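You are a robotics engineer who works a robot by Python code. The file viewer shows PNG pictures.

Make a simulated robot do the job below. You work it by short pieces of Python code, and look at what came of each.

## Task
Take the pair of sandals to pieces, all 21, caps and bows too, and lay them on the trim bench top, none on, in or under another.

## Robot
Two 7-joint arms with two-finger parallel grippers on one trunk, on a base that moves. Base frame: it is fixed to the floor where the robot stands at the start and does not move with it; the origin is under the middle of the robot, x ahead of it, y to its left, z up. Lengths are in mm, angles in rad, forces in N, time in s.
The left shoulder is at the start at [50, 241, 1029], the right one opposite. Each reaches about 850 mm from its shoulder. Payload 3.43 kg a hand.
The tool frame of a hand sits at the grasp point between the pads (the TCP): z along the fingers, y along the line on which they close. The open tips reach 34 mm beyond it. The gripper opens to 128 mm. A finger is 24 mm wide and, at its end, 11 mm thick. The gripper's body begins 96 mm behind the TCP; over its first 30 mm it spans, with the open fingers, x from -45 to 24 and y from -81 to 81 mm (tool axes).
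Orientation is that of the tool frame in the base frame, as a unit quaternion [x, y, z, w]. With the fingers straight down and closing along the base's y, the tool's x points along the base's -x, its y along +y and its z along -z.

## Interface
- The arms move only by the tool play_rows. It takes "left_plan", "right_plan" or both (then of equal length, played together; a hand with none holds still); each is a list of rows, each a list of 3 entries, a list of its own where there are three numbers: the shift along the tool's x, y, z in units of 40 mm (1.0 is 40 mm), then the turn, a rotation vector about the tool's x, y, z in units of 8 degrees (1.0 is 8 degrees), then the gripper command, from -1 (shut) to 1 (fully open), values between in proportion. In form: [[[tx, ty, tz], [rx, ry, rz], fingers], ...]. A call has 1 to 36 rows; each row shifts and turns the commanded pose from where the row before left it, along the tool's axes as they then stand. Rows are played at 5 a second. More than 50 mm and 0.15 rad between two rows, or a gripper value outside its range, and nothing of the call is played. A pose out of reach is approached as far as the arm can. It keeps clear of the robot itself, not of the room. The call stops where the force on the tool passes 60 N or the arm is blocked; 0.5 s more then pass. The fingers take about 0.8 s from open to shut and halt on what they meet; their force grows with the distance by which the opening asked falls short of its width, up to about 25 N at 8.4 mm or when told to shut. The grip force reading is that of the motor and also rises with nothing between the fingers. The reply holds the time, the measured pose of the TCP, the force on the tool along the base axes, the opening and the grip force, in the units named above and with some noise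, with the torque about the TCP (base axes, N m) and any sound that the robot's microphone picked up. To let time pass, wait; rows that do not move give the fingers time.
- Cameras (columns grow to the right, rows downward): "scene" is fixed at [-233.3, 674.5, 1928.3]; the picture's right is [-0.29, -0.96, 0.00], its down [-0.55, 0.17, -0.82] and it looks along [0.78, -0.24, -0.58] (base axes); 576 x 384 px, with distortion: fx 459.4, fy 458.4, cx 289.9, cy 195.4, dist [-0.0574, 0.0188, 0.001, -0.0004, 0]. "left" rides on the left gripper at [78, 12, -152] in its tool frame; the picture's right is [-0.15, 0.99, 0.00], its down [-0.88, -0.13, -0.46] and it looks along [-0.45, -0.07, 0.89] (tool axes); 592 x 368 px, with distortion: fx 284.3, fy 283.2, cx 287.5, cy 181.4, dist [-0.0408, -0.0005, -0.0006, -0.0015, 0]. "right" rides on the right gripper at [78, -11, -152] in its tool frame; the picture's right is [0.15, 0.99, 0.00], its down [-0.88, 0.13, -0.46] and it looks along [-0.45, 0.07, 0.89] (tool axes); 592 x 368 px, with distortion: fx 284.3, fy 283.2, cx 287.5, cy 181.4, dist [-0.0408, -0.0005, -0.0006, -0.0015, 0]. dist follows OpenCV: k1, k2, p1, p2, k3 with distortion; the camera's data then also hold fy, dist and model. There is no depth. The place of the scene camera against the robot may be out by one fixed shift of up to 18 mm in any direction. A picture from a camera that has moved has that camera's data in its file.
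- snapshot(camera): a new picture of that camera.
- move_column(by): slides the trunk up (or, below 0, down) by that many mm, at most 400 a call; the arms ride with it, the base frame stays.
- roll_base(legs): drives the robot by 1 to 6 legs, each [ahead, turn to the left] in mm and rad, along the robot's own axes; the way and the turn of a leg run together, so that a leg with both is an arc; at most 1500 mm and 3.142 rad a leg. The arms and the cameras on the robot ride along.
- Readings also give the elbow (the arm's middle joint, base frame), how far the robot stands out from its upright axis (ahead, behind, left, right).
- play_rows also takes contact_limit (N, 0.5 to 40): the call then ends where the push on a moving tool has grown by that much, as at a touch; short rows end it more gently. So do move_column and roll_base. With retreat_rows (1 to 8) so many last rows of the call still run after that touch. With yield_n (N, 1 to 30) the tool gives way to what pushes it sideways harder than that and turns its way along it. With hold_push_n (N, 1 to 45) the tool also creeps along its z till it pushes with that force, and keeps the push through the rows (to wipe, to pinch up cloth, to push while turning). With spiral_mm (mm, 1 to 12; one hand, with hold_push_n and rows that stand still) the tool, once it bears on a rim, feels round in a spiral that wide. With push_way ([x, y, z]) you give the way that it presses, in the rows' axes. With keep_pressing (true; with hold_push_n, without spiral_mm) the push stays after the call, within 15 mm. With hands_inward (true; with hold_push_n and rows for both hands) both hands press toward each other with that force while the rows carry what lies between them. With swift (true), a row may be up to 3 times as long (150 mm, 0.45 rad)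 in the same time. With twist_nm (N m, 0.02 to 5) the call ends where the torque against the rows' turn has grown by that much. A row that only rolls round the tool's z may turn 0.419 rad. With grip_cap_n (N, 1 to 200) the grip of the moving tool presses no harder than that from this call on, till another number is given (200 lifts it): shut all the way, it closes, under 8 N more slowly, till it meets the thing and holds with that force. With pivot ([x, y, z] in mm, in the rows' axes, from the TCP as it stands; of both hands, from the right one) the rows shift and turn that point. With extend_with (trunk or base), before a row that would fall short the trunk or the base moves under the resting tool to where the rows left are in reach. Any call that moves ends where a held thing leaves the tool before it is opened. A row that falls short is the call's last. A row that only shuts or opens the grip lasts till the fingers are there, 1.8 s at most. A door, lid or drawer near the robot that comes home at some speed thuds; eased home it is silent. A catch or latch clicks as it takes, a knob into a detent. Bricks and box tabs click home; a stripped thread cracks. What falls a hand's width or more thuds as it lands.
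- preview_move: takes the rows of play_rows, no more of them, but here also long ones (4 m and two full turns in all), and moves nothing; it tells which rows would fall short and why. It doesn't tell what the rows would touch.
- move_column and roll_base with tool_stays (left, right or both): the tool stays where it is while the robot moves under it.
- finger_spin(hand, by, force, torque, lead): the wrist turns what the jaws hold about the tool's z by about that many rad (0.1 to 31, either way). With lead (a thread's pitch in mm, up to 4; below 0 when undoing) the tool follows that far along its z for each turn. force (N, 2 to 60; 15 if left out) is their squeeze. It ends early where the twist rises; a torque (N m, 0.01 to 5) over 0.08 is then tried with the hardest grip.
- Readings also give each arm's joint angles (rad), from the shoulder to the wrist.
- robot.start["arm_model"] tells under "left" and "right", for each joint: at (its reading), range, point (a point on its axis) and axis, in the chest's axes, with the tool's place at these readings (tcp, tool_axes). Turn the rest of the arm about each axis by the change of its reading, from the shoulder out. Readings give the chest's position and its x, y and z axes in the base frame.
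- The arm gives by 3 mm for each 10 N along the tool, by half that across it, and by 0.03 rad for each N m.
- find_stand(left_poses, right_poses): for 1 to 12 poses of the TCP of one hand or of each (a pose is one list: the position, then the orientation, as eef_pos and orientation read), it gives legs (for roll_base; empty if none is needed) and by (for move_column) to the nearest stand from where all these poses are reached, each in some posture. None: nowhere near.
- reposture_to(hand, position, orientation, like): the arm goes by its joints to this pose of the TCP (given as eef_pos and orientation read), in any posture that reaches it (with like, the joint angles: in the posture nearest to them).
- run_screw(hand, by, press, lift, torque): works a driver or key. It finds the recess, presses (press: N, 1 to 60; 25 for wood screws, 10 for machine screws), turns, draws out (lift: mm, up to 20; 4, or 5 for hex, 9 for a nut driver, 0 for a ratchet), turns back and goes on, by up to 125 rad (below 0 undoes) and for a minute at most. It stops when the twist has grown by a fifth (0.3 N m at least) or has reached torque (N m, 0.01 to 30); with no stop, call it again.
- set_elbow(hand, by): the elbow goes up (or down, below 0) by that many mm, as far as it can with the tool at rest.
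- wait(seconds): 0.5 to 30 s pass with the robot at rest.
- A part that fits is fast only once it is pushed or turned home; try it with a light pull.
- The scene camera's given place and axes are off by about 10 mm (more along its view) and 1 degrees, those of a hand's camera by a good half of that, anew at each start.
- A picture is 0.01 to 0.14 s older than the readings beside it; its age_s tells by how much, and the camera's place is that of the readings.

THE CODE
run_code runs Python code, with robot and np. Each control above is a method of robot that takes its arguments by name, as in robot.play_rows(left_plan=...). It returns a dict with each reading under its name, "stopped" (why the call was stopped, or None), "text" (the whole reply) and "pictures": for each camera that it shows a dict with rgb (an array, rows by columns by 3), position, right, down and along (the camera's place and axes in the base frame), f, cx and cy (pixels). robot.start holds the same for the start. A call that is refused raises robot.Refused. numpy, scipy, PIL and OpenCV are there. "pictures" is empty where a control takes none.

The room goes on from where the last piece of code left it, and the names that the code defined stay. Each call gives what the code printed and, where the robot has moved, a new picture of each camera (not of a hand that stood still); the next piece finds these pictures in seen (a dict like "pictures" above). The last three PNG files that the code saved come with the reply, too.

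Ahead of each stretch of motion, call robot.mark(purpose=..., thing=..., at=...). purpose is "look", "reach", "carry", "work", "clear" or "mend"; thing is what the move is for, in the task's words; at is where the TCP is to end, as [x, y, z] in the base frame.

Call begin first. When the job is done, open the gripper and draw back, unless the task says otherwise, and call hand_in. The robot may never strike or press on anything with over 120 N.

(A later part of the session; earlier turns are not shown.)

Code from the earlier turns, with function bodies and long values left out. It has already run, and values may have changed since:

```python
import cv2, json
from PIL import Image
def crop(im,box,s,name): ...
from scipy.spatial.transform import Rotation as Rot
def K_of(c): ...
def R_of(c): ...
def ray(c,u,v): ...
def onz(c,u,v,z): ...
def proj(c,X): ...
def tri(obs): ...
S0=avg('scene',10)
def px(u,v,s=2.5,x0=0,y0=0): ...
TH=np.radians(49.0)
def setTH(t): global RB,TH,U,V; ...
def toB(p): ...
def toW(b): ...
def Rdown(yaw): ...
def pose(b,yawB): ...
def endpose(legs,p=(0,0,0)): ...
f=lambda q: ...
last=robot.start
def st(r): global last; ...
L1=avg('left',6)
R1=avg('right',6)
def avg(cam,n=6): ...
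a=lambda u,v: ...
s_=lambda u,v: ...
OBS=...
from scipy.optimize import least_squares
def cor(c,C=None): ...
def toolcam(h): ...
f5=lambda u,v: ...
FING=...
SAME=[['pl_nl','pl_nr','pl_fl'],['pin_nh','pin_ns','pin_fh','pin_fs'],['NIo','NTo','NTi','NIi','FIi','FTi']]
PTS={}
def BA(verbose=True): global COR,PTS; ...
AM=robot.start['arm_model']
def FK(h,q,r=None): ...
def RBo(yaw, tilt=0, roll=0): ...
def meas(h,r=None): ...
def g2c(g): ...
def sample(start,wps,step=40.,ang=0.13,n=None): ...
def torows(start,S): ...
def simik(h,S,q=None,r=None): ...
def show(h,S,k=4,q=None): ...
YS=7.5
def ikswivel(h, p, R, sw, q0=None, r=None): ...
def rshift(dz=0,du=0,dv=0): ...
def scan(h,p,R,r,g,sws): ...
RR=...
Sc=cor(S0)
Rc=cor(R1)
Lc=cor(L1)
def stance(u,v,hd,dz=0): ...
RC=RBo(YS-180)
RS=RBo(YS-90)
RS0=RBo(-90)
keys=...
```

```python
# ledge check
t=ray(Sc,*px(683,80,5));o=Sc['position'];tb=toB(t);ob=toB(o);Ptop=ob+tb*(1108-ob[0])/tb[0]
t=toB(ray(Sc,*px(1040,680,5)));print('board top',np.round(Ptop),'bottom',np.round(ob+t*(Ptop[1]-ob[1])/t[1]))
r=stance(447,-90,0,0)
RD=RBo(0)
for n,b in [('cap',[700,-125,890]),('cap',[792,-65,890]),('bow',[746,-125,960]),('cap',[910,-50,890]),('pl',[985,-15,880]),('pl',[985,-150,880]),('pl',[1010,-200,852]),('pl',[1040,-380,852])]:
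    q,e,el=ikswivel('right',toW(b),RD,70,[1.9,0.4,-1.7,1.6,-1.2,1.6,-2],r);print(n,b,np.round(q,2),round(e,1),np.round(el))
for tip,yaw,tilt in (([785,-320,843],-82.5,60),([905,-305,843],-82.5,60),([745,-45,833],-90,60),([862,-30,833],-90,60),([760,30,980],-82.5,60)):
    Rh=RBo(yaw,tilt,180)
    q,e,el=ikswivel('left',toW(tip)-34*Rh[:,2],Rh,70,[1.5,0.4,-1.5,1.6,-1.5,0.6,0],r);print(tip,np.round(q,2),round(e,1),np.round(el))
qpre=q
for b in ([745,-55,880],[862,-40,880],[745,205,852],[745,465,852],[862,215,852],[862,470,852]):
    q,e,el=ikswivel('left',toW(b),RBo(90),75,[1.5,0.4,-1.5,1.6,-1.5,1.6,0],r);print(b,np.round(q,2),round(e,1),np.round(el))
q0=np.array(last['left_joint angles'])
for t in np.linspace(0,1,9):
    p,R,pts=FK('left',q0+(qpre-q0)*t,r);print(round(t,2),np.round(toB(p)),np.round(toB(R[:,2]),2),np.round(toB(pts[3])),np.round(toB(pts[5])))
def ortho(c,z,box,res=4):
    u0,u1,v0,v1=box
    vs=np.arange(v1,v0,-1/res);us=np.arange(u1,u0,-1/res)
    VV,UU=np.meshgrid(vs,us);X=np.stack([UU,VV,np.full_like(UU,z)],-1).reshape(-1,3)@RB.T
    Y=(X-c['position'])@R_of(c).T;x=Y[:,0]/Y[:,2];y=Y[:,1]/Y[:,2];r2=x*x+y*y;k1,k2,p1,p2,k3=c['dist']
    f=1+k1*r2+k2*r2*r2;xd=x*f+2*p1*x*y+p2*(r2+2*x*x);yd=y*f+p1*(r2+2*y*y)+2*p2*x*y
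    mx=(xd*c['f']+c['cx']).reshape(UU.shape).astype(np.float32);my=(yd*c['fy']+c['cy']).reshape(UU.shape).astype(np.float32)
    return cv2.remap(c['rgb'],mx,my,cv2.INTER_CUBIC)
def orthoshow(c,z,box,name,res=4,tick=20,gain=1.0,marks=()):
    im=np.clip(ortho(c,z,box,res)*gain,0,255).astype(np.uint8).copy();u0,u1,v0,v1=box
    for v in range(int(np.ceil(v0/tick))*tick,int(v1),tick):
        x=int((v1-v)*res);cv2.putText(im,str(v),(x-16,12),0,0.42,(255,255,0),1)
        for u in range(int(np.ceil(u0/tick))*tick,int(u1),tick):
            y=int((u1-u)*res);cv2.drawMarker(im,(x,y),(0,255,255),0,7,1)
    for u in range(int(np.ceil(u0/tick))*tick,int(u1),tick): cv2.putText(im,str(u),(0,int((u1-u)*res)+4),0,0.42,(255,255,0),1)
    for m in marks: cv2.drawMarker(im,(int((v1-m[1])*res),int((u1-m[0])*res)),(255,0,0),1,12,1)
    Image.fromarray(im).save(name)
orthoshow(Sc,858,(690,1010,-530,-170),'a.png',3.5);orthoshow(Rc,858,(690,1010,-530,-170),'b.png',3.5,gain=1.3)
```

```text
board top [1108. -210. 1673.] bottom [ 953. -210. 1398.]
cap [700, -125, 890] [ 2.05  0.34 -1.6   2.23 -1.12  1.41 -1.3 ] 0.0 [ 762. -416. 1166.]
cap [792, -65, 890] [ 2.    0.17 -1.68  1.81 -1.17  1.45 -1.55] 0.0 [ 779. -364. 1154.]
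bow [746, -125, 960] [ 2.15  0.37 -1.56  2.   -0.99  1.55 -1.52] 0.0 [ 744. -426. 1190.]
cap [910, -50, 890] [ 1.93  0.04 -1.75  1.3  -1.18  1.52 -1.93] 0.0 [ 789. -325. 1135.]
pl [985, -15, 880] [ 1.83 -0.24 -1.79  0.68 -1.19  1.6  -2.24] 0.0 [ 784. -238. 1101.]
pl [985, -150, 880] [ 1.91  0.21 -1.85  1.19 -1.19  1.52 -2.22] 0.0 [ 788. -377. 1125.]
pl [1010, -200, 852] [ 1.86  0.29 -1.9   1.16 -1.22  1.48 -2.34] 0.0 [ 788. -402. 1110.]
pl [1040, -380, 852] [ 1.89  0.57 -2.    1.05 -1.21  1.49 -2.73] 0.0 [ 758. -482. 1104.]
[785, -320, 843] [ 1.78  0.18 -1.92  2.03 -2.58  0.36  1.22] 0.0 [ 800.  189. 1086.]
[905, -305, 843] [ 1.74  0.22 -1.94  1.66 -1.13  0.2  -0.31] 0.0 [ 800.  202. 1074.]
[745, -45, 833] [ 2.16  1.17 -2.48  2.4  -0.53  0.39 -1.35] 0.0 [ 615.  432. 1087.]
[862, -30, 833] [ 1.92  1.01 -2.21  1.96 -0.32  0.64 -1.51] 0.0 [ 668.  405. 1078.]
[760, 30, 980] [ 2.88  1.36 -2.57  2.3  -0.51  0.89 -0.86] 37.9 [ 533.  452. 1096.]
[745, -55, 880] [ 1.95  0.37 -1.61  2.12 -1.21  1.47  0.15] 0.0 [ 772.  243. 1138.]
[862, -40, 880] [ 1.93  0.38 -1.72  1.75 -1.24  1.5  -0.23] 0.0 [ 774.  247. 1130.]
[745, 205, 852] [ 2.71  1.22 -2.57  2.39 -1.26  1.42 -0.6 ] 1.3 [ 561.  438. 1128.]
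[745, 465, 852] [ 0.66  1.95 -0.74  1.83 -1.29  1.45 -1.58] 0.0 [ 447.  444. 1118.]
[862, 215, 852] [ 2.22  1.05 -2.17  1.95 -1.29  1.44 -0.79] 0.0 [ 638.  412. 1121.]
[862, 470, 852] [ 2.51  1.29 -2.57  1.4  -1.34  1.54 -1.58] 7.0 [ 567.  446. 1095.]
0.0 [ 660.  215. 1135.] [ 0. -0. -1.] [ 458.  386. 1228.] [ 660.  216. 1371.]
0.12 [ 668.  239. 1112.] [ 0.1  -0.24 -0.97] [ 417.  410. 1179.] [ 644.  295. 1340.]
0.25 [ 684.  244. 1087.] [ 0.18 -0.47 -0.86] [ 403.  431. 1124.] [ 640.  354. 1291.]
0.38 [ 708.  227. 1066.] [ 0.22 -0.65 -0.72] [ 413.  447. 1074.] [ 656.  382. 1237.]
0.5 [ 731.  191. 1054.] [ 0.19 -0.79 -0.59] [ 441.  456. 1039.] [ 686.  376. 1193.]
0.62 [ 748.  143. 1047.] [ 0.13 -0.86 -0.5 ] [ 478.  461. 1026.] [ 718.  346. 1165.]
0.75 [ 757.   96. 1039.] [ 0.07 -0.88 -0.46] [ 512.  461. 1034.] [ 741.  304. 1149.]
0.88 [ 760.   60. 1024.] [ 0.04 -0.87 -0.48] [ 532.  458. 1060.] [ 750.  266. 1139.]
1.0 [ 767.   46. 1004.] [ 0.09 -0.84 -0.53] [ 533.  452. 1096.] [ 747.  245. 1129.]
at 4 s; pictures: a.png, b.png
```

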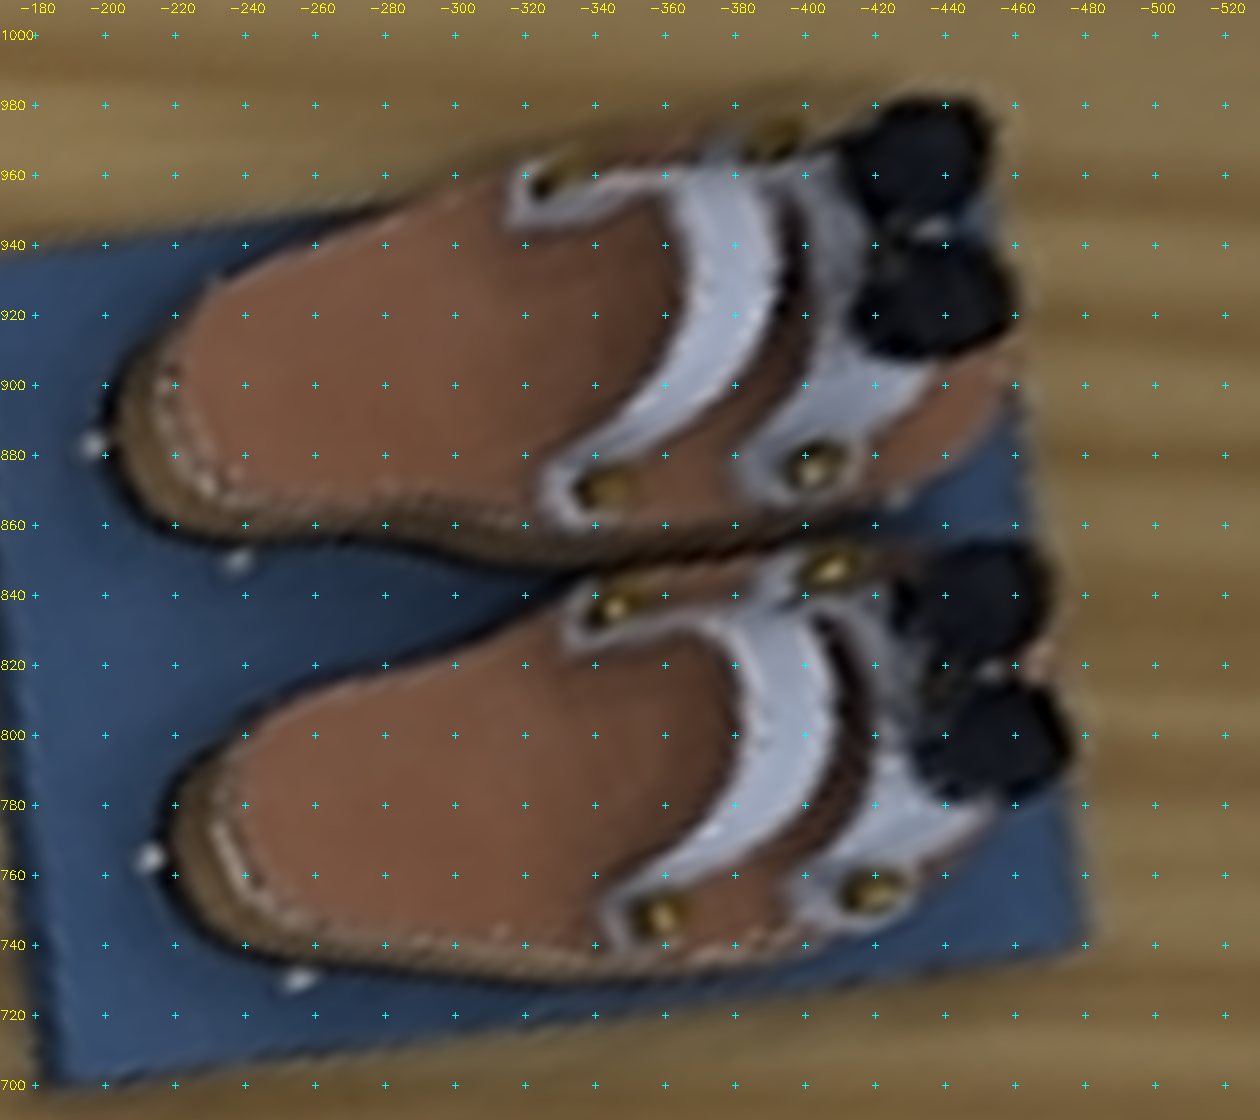

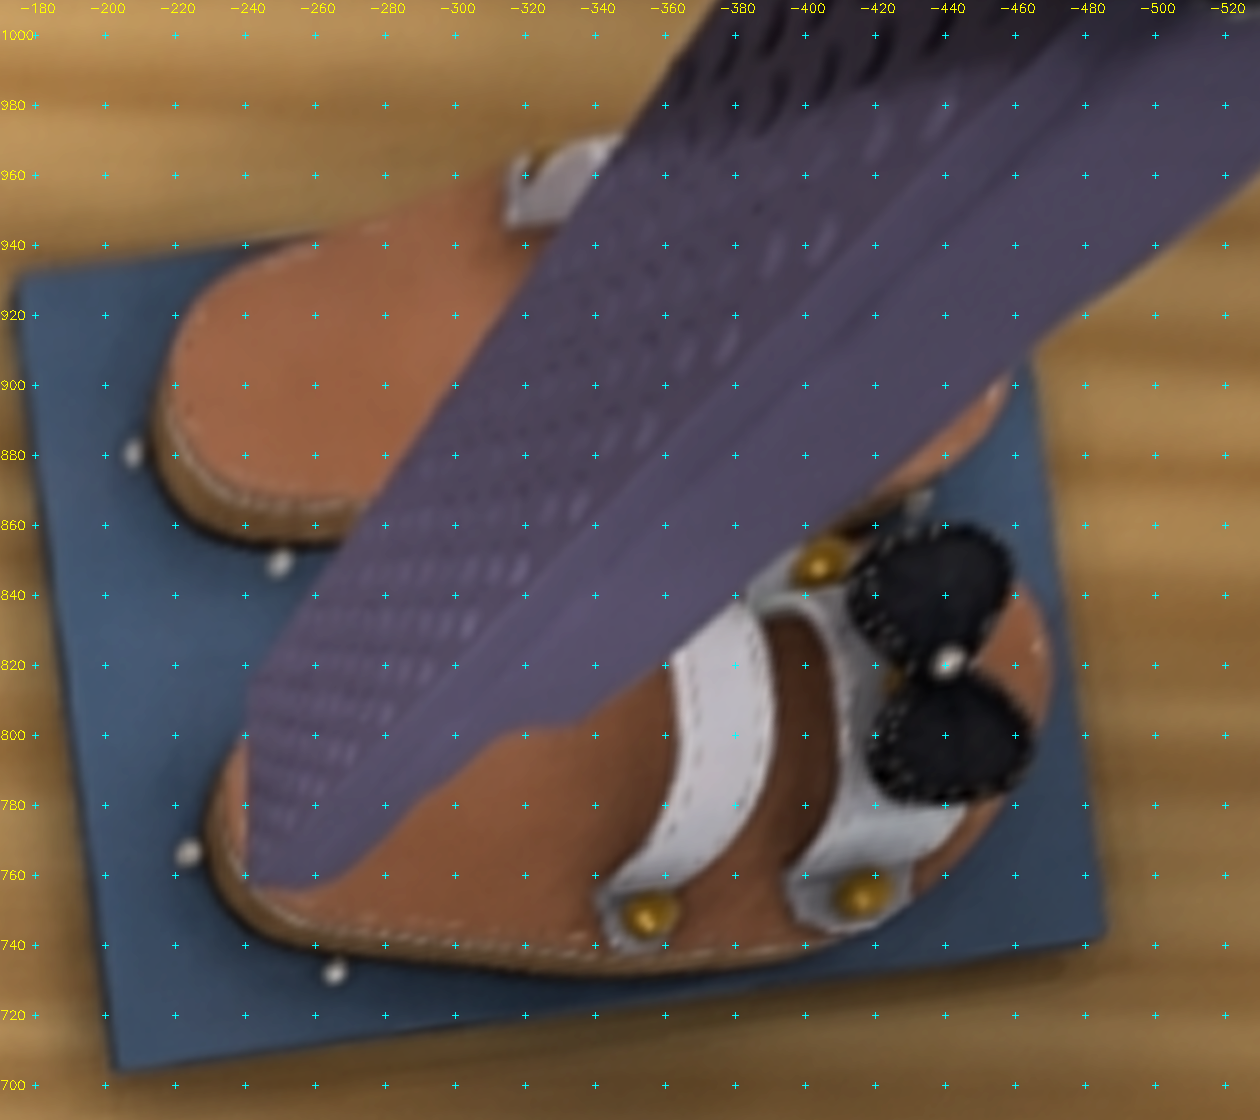

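```python
def mark(purpose,thing,b): robot.mark(purpose=purpose,thing=thing,at=[float(round(x,1)) for x in toW(b)])
mark('reach','near sandal',[748,-91,1165])
r=robot.roll_base(legs=[[70,0]]); st(r); print(r['robot x, y, heading'],toB(r['chest position']))
R2=avg('right',6);L2=avg('left',6)
crop(R2['rgb'],(0,0,260,230),5,'a.png');crop(L2['rgb'],(0,110,160,290),7,'b.png')
for n in PTS: print(n,np.round((proj(cor(R2),PTS[n])[0]+.5)*5-.5),np.round((proj(cor(L2),PTS[n])[0]-[0,110]+.5)*7-.5))
```

```text
t 6.6 stopped stopped in leg 1: the robot was blocked (the scanner: something stands in the base's way); the commanded pose is now the measured one
  left B [ 612.7  218.3 1136.5] z [-0.002  0.001 -1.   ] y [-0.     1.     0.001] F [-0.5 -0.2 -0.2] gap 128.3 gf 0.1 elb [ 410.  389. 1228.] q [0.272, 2.246, 0.634, 1.908, -0.515, 2.009, -2.407]
  right B [ 702.6  -90.3 1165. ] z [ 0.001  0.002 -1.   ] y [0.002 1.    0.002] F [-0.6  0.2 -0.4] gap 128.1 gf 0.1 elb [ 652. -351. 1261.] q [2.405, 0.138, -1.367, 1.297, -0.78, 2.011, -1.705]
[332.8, 238.8, 0.849] [ 399.10672005  -87.88814487 1028.8       ]
pl_nl [1063.  391.] [469. 467.]
pin_nh [994. 577.] [495. 689.]
pin_ns [860. 454.] [291. 600.]
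NIo [577. 460.] [-31. 714.]
pin_fh [1034.  895.] [ 735. 1012.]
pin_fs [918. 799.] [555. 940.]
NTo [387. 455.] [-198.  756.]
NTi [468. 735.] [  29. 1009.]
NIi [646. 729.] [188. 963.]
FIi [665. 820.] [ 259. 1050.]
FTi [496. 812.] [  99. 1080.]
pl_nr [168. 396.] [-343.  713.]
pl_fl [1120. 1019.] [ 922. 1117.]
pearlN [350. 636.] [-213.  981.]
at 7 s; pictures: scene, right, left, a.png, b.png
```

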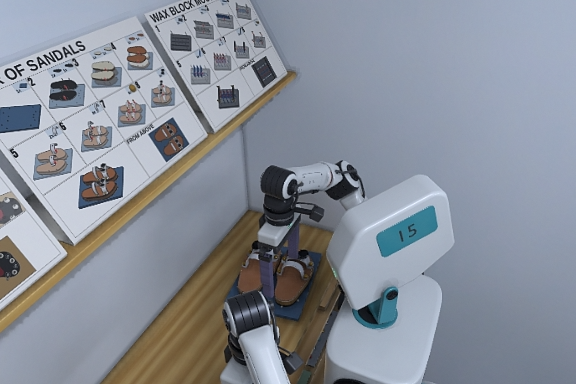

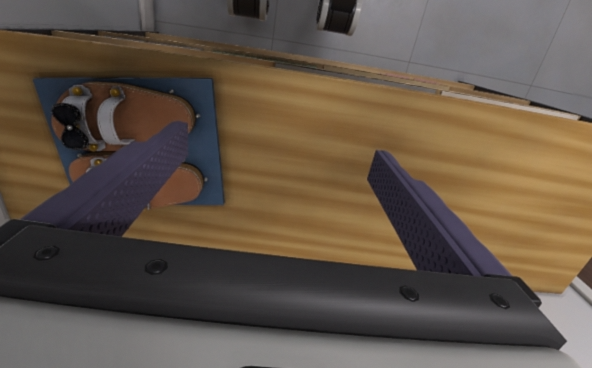

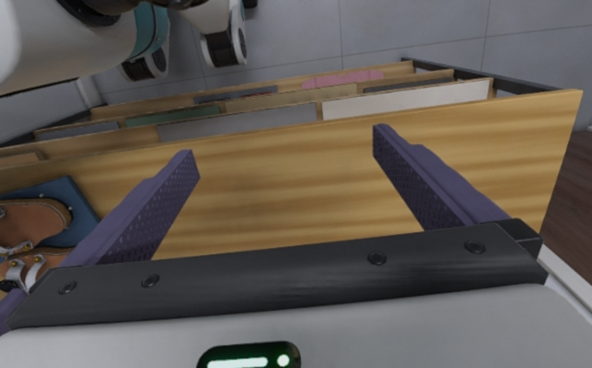

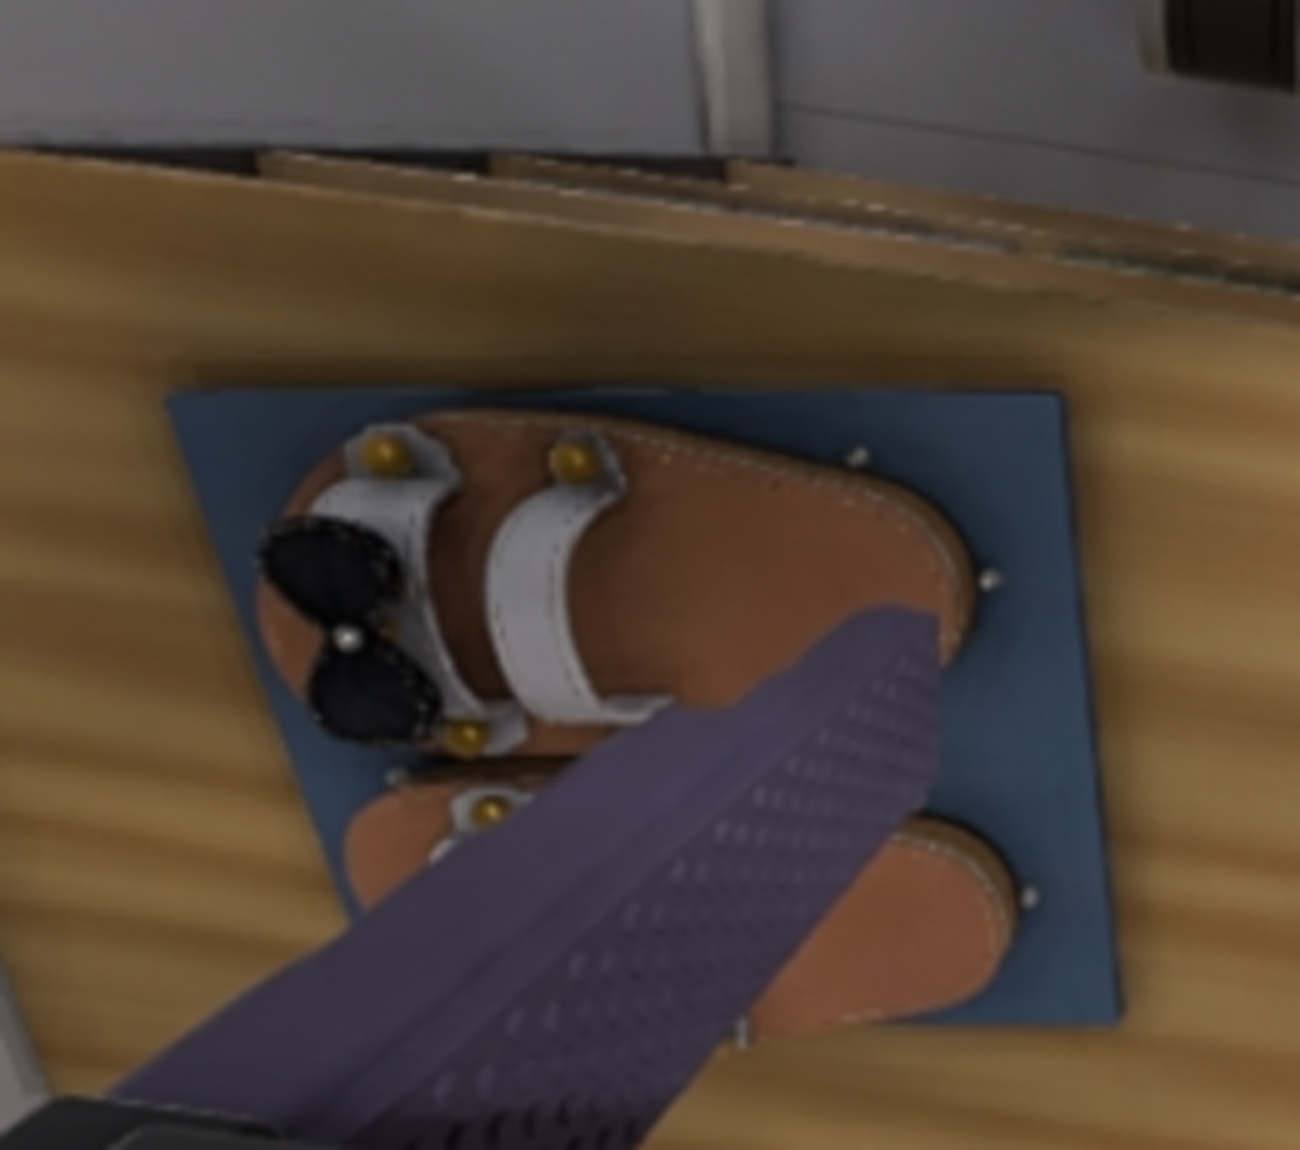

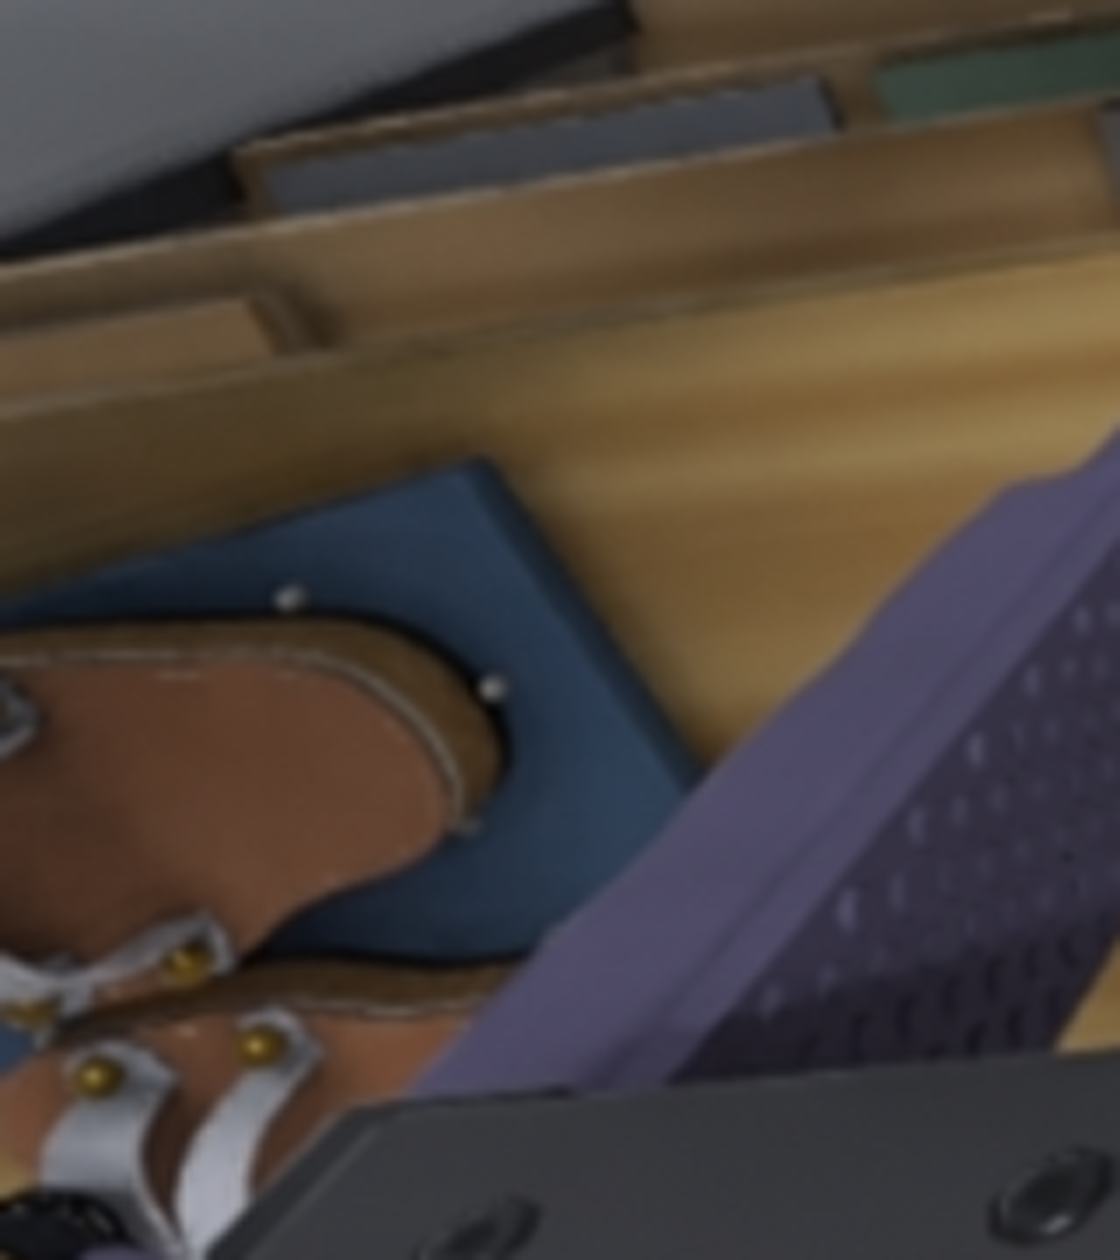

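```python
RH=RBo(YS-90,60,180)
tip=np.array([752,-80,897.]);ppre=toW(tip)-34*RH[:,2]
for sw in (85,95,105):
    q,e,el=ikswivel('left',ppre,RH,sw,[1.5,0.8,-1.5,2,-1.0,0.7,-0.7]);print(sw,np.round(q,2),round(e,1),np.round(el))
qpre,e,el=ikswivel('left',ppre,RH,95,[1.5,0.8,-1.5,2,-1.0,0.7,-0.7])
q0=np.array(last['left_joint angles'])
for t in np.linspace(0,1,9):
    p,R,pts=FK('left',q0+(qpre-q0)*t);print(round(t,2),np.round(toB(p)),np.round(toB(R[:,2]),2),np.round(toB(pts[3])),np.round(toB(pts[5])))
def T(tip,R): return np.array(tip,float)-34*toB(R[:,2])
RH0=RBo(-90,60,180)
SL=sample([ppre,RH,128],[(T([770,-210,880],RH),RH,110),(T([786,-326,843],RH),RH,110),(T([786,-326,870],RH),RH,0),(T([742,-45,860],RH0),RH0,0),(T([742,-45,833],RH0),RH0,0),([742,60,900],RH0,128),([742,-55,920],RBo(90),128),([742,-55,880],RBo(90),128),([742,-55,910],RBo(90),128),([742,465,900],RBo(90),128),([742,465,852],RBo(90),128)])
show('left',SL,4,qpre)
```

```text
85 [ 1.77  1.13 -1.77  2.35 -1.1   0.5  -0.49] 0.0 [ 598.  425. 1054.]
95 [ 1.4   1.13 -1.37  2.35 -1.26  0.65 -0.38] 0.0 [ 598.  425. 1007.]
105 [ 1.07  1.07 -1.    2.35 -1.37  0.81 -0.32] 0.0 [599. 417. 960.]
0.0 [ 613.  217. 1136.] [ 0. -0. -1.] [ 410.  388. 1229.] [ 612.  218. 1372.]
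0.12 [ 649.  237. 1101.] [ 0.1  -0.18 -0.98] [ 400.  416. 1187.] [ 625.  279. 1332.]
0.25 [ 686.  244. 1062.] [ 0.19 -0.33 -0.93] [ 402.  438. 1143.] [ 642.  321. 1281.]
0.38 [ 723.  232. 1023.] [ 0.25 -0.45 -0.85] [ 416.  454. 1100.] [ 664.  339. 1225.]
0.5 [756. 199. 988.] [ 0.29 -0.57 -0.77] [ 441.  462. 1062.] [ 689.  332. 1171.]
0.62 [779. 147. 961.] [ 0.29 -0.66 -0.69] [ 474.  463. 1032.] [ 711.  303. 1124.]
0.75 [788.  82. 941.] [ 0.26 -0.74 -0.62] [ 514.  457. 1012.] [ 727.  258. 1086.]
0.88 [778.  13. 927.] [ 0.2  -0.81 -0.55] [ 556.  444. 1003.] [ 731.  205. 1057.]
1.0 [748. -51. 914.] [ 0.11 -0.86 -0.5 ] [ 598.  425. 1007.] [ 721.  152. 1032.]
   3 [ 766. -181.  897.] [ 1.45  0.63 -1.49  2.18 -1.8   0.59  0.18] 0.3 [709. 320. 999.]
   7 [ 782. -297.  860.] [ 1.37  0.24 -1.54  1.86 -2.04  0.59  0.32] 0.2 [749. 206. 969.]
   11 [ 767. -191.  883.] [ 1.43  0.6  -1.52  2.12 -1.73  0.56  0.05] 0.0 [715. 311. 993.]
   15 [747. -51. 878.] [ 1.3   1.09 -1.39  2.26 -1.13  0.67 -0.68] 0.0 [604. 420. 990.]
   19 [742.  35. 883.] [ 1.22  1.36 -1.29  2.22 -0.81  0.86 -1.05] 0.0 [ 530.  452. 1005.]
   23 [742.  22. 907.] [ 1.49  1.14 -1.26  2.25 -1.13  1.15 -0.49] 0.0 [ 595.  428. 1023.]
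   27 [742. -29. 916.] [ 1.78  0.62 -1.39  2.09 -1.25  1.51 -0.06] 0.0 [ 706.  318. 1087.]
   31 [742. -55. 910.] [ 1.86  0.36 -1.48  1.94 -1.25  1.65  0.04] 0.2 [ 733.  244. 1115.]
   35 [742.  94. 907.] [ 1.84  0.87 -1.45  2.17 -1.24  1.74 -0.23] 0.0 [ 657.  376. 1088.]
   39 [742. 242. 904.] [ 1.81  1.32 -1.44  2.15 -1.31  1.84 -0.7 ] 0.0 [ 541.  449. 1054.]
   43 [742. 391. 901.] [ 1.8   1.57 -1.45  1.88 -1.46  1.91 -1.24] 0.0 [ 469.  463. 1036.]
   47 [742. 465. 852.] [ 1.73  1.64 -1.53  1.7  -1.56  1.77 -1.51] 0.0 [ 447.  464. 1029.]
at 7 s; pictures: none, as the robot has not moved
```

```python
mark('reach','near sandal',toB(ppre))
r=robot.reposture_to(hand='left',position=[float(x) for x in ppre],orientation=[float(x) for x in Rot.from_matrix(RH).as_quat()],like=[float(x) for x in qpre])
st(r);print(r['text'][:200]); print(toB(r['chest position']))
L3=avg('left',6)
crop(L3['rgb'],(150,90,450,280),4.5,'a.png')
for n in PTS: print(n,np.round((proj(cor(L3),PTS[n])[0]-[150,90]+.5)*4.5-.5))
```

```text
t 10.3 stopped None
  left B [748.5 -50.8 913.2] z [ 0.118 -0.857 -0.501] y [-0.991 -0.136 -0.001] F [ 0.7 -0.5 -0.5] gap 128.3 gf 0.1 elb [597. 424. 999.] q [1.335, 1.121, -1.302, 2.349, -1.292, 0.67, -0.36]
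  right B [ 702.6  -90.1 1164.9] z [ 0.  0. -1.] y [0.002 1.    0.   ] F [-0.1 -0.1 -0.2] gap 128.1 gf 0.0 elb [ 652. -351. 1261.] q [2.405, 0.138, -1.365, 1.299, -0.782, 2.009, -1.705]
time_s: 10.3
left_eef_pos: [535.0, 526.0, 913.2]
left_orientation: [0.829, -0.252, 0.478, 0.145]
left_contact_force: [0.9, 0.2, -0.5]
left_torque: [0.0, -0.01, 0.01]
left_finger_gap: 128.3
left_grasp_
[ 399.18149986  -87.82175225 1029.2       ]
pl_nl [839.  42.]
pin_nh [596. -22.]
pin_ns [ 731. -133.]
NIo [ 708. -385.]
pin_fh [153.  43.]
pin_fs [302. -67.]
NTo [ 693. -476.]
NTi [ 409. -431.]
NIi [ 412. -336.]
FIi [ 302. -321.]
FTi [ 323. -414.]
pl_nr [ 709. -481.]
pl_fl [-58. 164.]
pearlN [ 529. -602.]
at 10 s; pictures: scene, left, a.png
```

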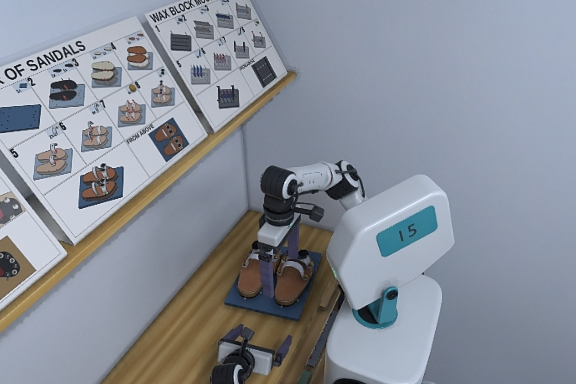

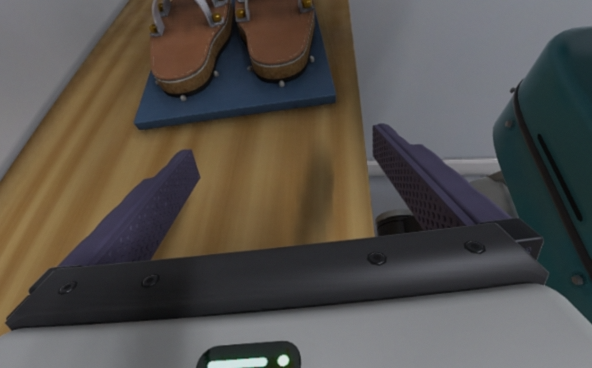

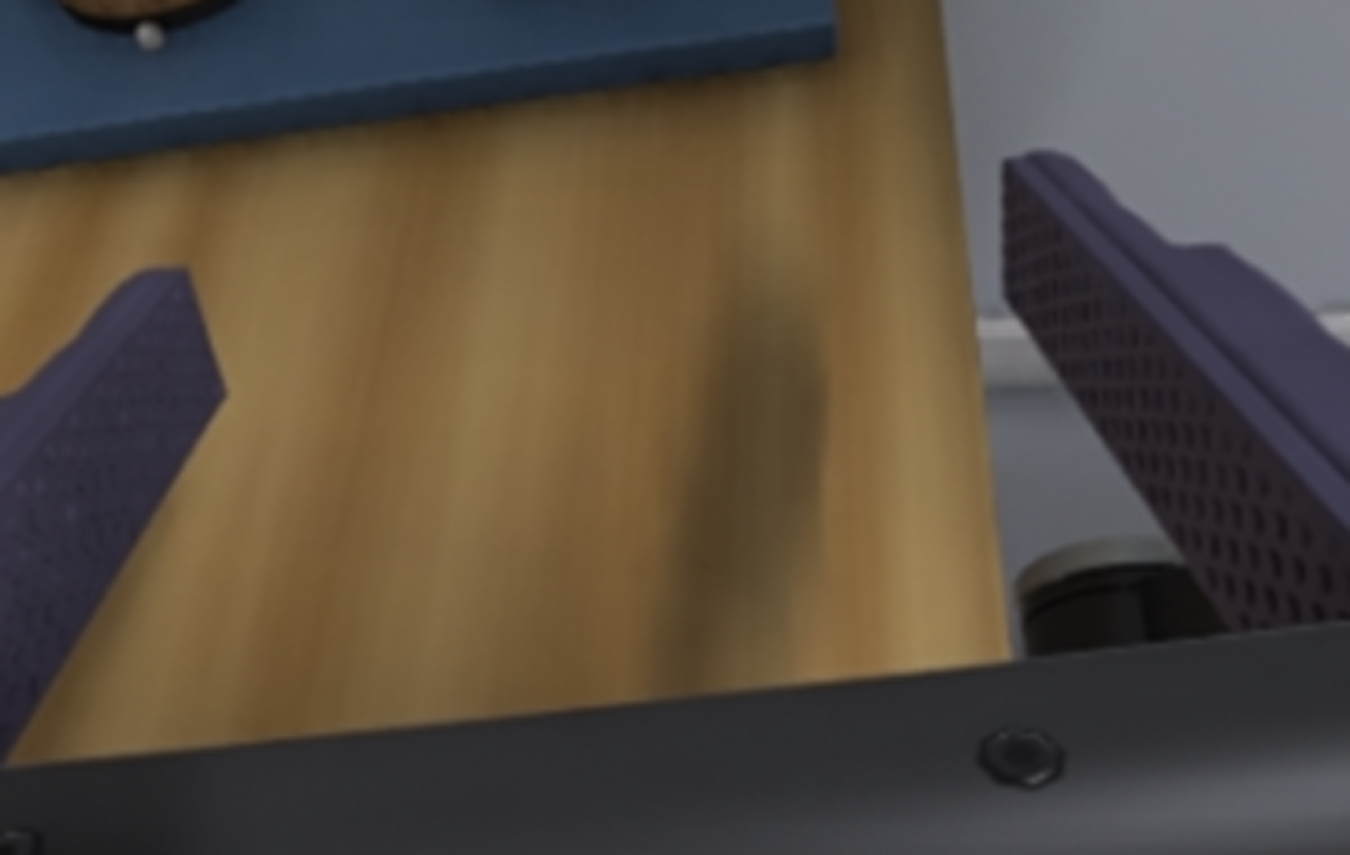

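```python
def cropg(im,box,s,name,gain=1.4,marks=()):
    x0,y0,x1,y1=box
    c=cv2.resize(im[y0:y1,x0:x1],None,fx=s,fy=s,interpolation=cv2.INTER_CUBIC)
    c=np.clip(255*(c/255.*gain)**0.85,0,255).astype(np.uint8).copy()
    for m in marks: cv2.drawMarker(c,(int(round((m[0]-x0+.5)*s-.5)),int(round((m[1]-y0+.5)*s-.5))),(255,0,0),0,9,1)
    Image.fromarray(c).save(name)
cropg(L3['rgb'],(130,0,345,135),7,'a.png')
for n in PTS: print(n,np.round((proj(cor(L3),PTS[n])[0]-[130,0]+.5)*7-.5))
```

```text
pl_nl [1445.  695.]
pin_nh [1068.  596.]
pin_ns [1278.  424.]
NIo [1241.   31.]
pin_fh [378. 698.]
pin_fs [610. 526.]
NTo [1218. -110.]
NTi [777. -40.]
NIi [781. 107.]
FIi [610. 132.]
FTi [643. -14.]
pl_nr [1243. -118.]
pl_fl [ 50. 886.]
pearlN [ 963. -306.]
at 10 s; pictures: a.png
```

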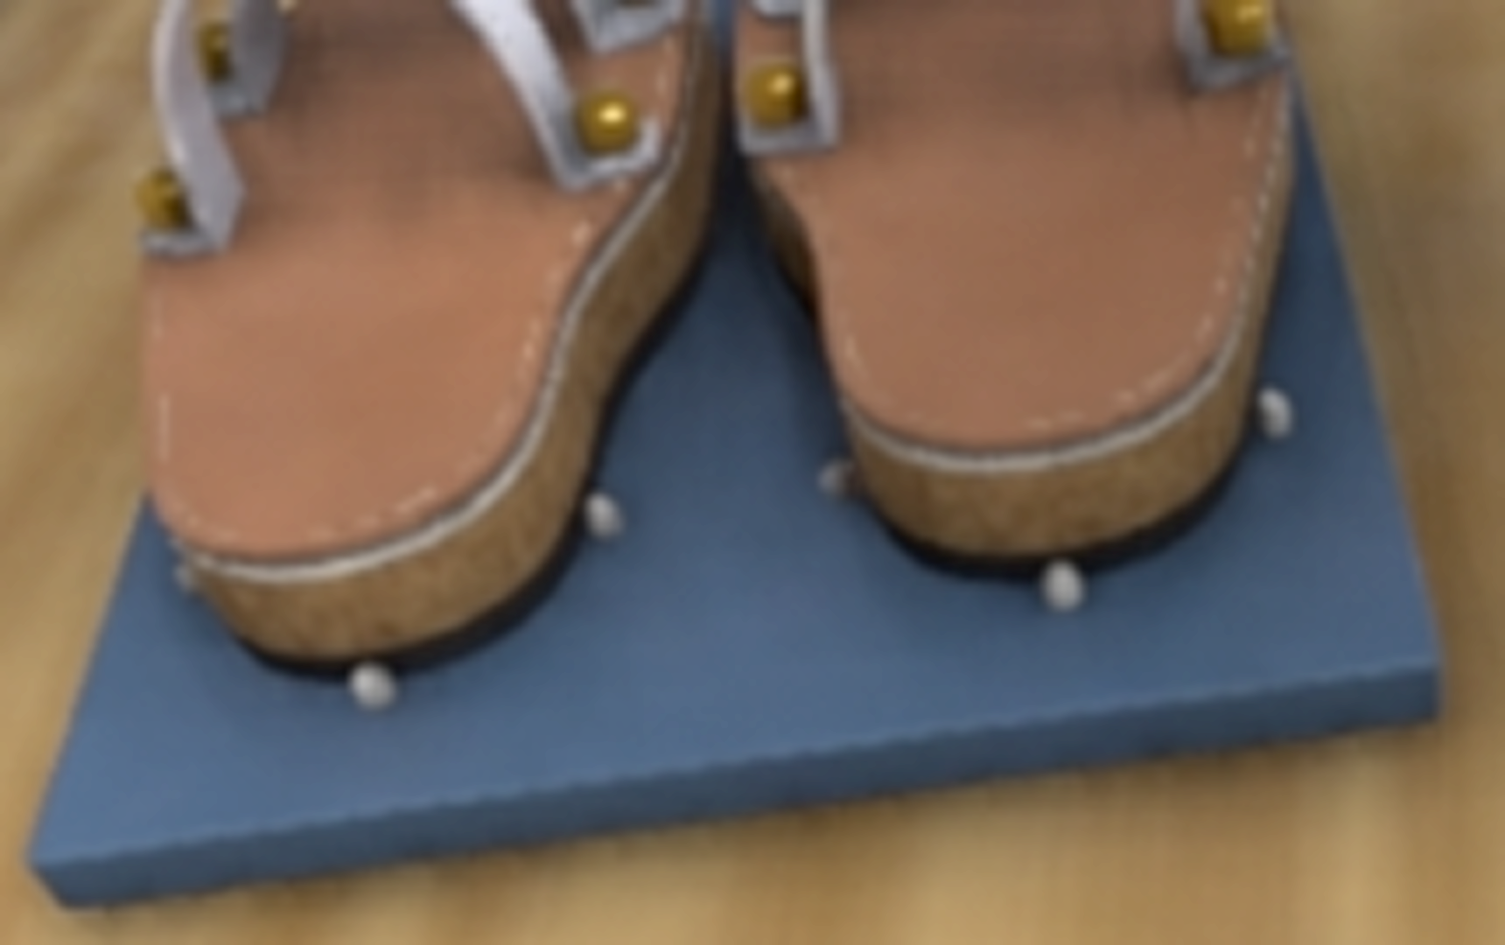

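```python
l3=lambda u,v:(L3,*px(u,v,7,130,0)); r2=lambda u,v:(R2,*px(u,v,5,0,0)); l2=lambda u,v:(L2,*px(u,v,7,0,110))
def add(n,*o): OBS.setdefault(n,[]).extend(o)
add('pl_nl',l3(1440,664),r2(1059,394),l2(466,462));add('pl_fl',l3(30,864),r2(1116,1020));add('pl_nr',r2(168,397))
add('pin_nh',l3(1062,583),r2(990,579),l2(492,687));add('pin_ns',l3(1273,408),r2(857,456),l2(290,598));add('pin_fh',l3(373,684),r2(1030,896));add('pin_fs',l3(602,513))
add('NIo',l3(1238,22),r2(574,462));add('NIi',l3(776,96),l2(186,961));add('FIi',l3(607,121),l2(257,1046));add('FTi',r2(490,812),l2(98,1076));add('NTo',r2(386,455));add('NTi',r2(465,737));add('pearlN',r2(347,637))
add('FIo',l3(163,199),s_(318,372));SAME[2].append('FIo')
FING=[(h,[np.sign(p[0])*11.3,p[1],p[2]],uv) for h,p,uv in FING]
BA()
L3c=cor(L3)
def height(c,top,bot,zb):
    Pb=onz(c,*bot,zb);d=ray(c,*top);o=c['position'];t=np.dot((Pb-o)[:2],d[:2])/np.dot(d[:2],d[:2]);return (o+d*t)[2]
zp=PTS['pl_nl'][2]
p7=lambda u,v:px(u,v,7,130,0)
print('plate thickness',zp-height(L3c,p7(1438,718),p7(1440,664),zp))
print('heel',[round(height(L3c,p7(*t),p7(985,577),zp)-zp,1) for t in [(984,553),(980,470),(980,455),(979,444)]])
print('heel far',[round(height(L3c,p7(*t),p7(325,681),zp)-zp,1) for t in [(316,660),(283,580),(278,565),(274,556)]])
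```

```text
left [ 3.5  4.2 -1.4] [0.61 0.07 0.56]
right [3.8 5.  5.3] [ 0.26 -0.01  0.03]
scene [ 1.5 -0.6 -0. ] [ 0.11 -0.01 -0.95]
pl_nl [ 711.4 -210.6  830.4] [[-0.3, 0.2], [-0.3, 0.4], [0.2, -0.2], [0.1, 1.9], [0.5, -0.5], [-0.2, 1.0]]
pin_nh [ 774.7 -230.8  837. ] [[-0.4, 0.2], [-0.3, -0.1], [-0.0, 0.1], [-0.1, -0.1], [0.4, -0.3], [0.3, 0.2]]
pin_ns [ 739.8 -275.   837.1] [[-0.4, 0.1], [-0.2, 0.0], [0.0, 0.1], [0.0, 0.3], [0.2, -0.2], [0.0, 0.3]]
NIo [ 746.5 -351.5  868.3] [[-0.2, 0.5], [-0.1, -0.5], [-0.0, 0.1], [-0.2, -0.2], [0.2, -0.2]]
pin_fh [ 895.3 -215.1  837. ] [[-0.5, 0.2], [0.1, 0.2], [-0.2, -0.2], [0.4, -0.2]]
pin_fs [ 862.  -257.8  837. ] [[-0.0, 0.1], [-0.0, 0.0], [0.1, -0.0]]
NTo [ 752.6 -411.2  868.3] [[-0.2, 0.2], [0.1, 0.2], [0.0, 0.1]]
NTi [ 845.1 -400.5  868.3] [[-0.7, -0.2], [-0.4, 0.1], [0.2, -0.2]]
NIi [ 834.3 -339.4  868.3] [[0.1, -0.6], [-0.0, -0.2], [-0.0, -0.1], [0.2, -0.0]]
FIi [ 867.7 -336.6  868.3] [[0.0, 0.0], [0.2, 0.1], [-0.1, -0.2], [0.2, 0.2]]
FTi [ 873.4 -396.3  868.3] [[-0.1, -0.4], [0.0, -0.1], [0.3, 0.1], [-0.0, 0.2]]
pl_nr [ 752.2 -510.1  830.4] [[-0.0, 0.1], [-0.0, -0.0], [0.0, -0.1]]
pl_fl [ 951.4 -181.2  830.4] [[-0.1, 0.1], [-0.2, -0.4], [0.8, 0.1], [0.6, 0.2]]
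pearlN [ 796.9 -401.9  912. ] [[-0.3, 0.0], [-0.0, -0.0], [0.3, -0.1]]
FIo [ 956.8 -323.9  868.3] [[-0.0, 0.0], [0.0, -0.0]]
[[0.2, -0.3], [0.3, 0.5], [-0.4, -0.0], [-0.1, -0.0], [0.0, 0.1], [-0.1, -0.0], [0.2, -0.2], [0.1, -0.3]]
plate thickness 11.6748767299581
heel [np.float64(5.0), np.float64(21.3), np.float64(24.1), np.float64(26.2)]
heel far [np.float64(4.6), np.float64(21.3), np.float64(24.2), np.float64(26.0)]
at 10 s; pictures: none, as the robot has not moved
```

```python
orthoshow(cor(L3),855.5,(715,985,-420,-195),'a.png',4.5,gain=1.4,tick=10*2);orthoshow(cor(R2),855.5,(715,985,-490,-195),'b.png',4.5,gain=1.4)
```

```text
at 10 s; pictures: a.png, b.png
```

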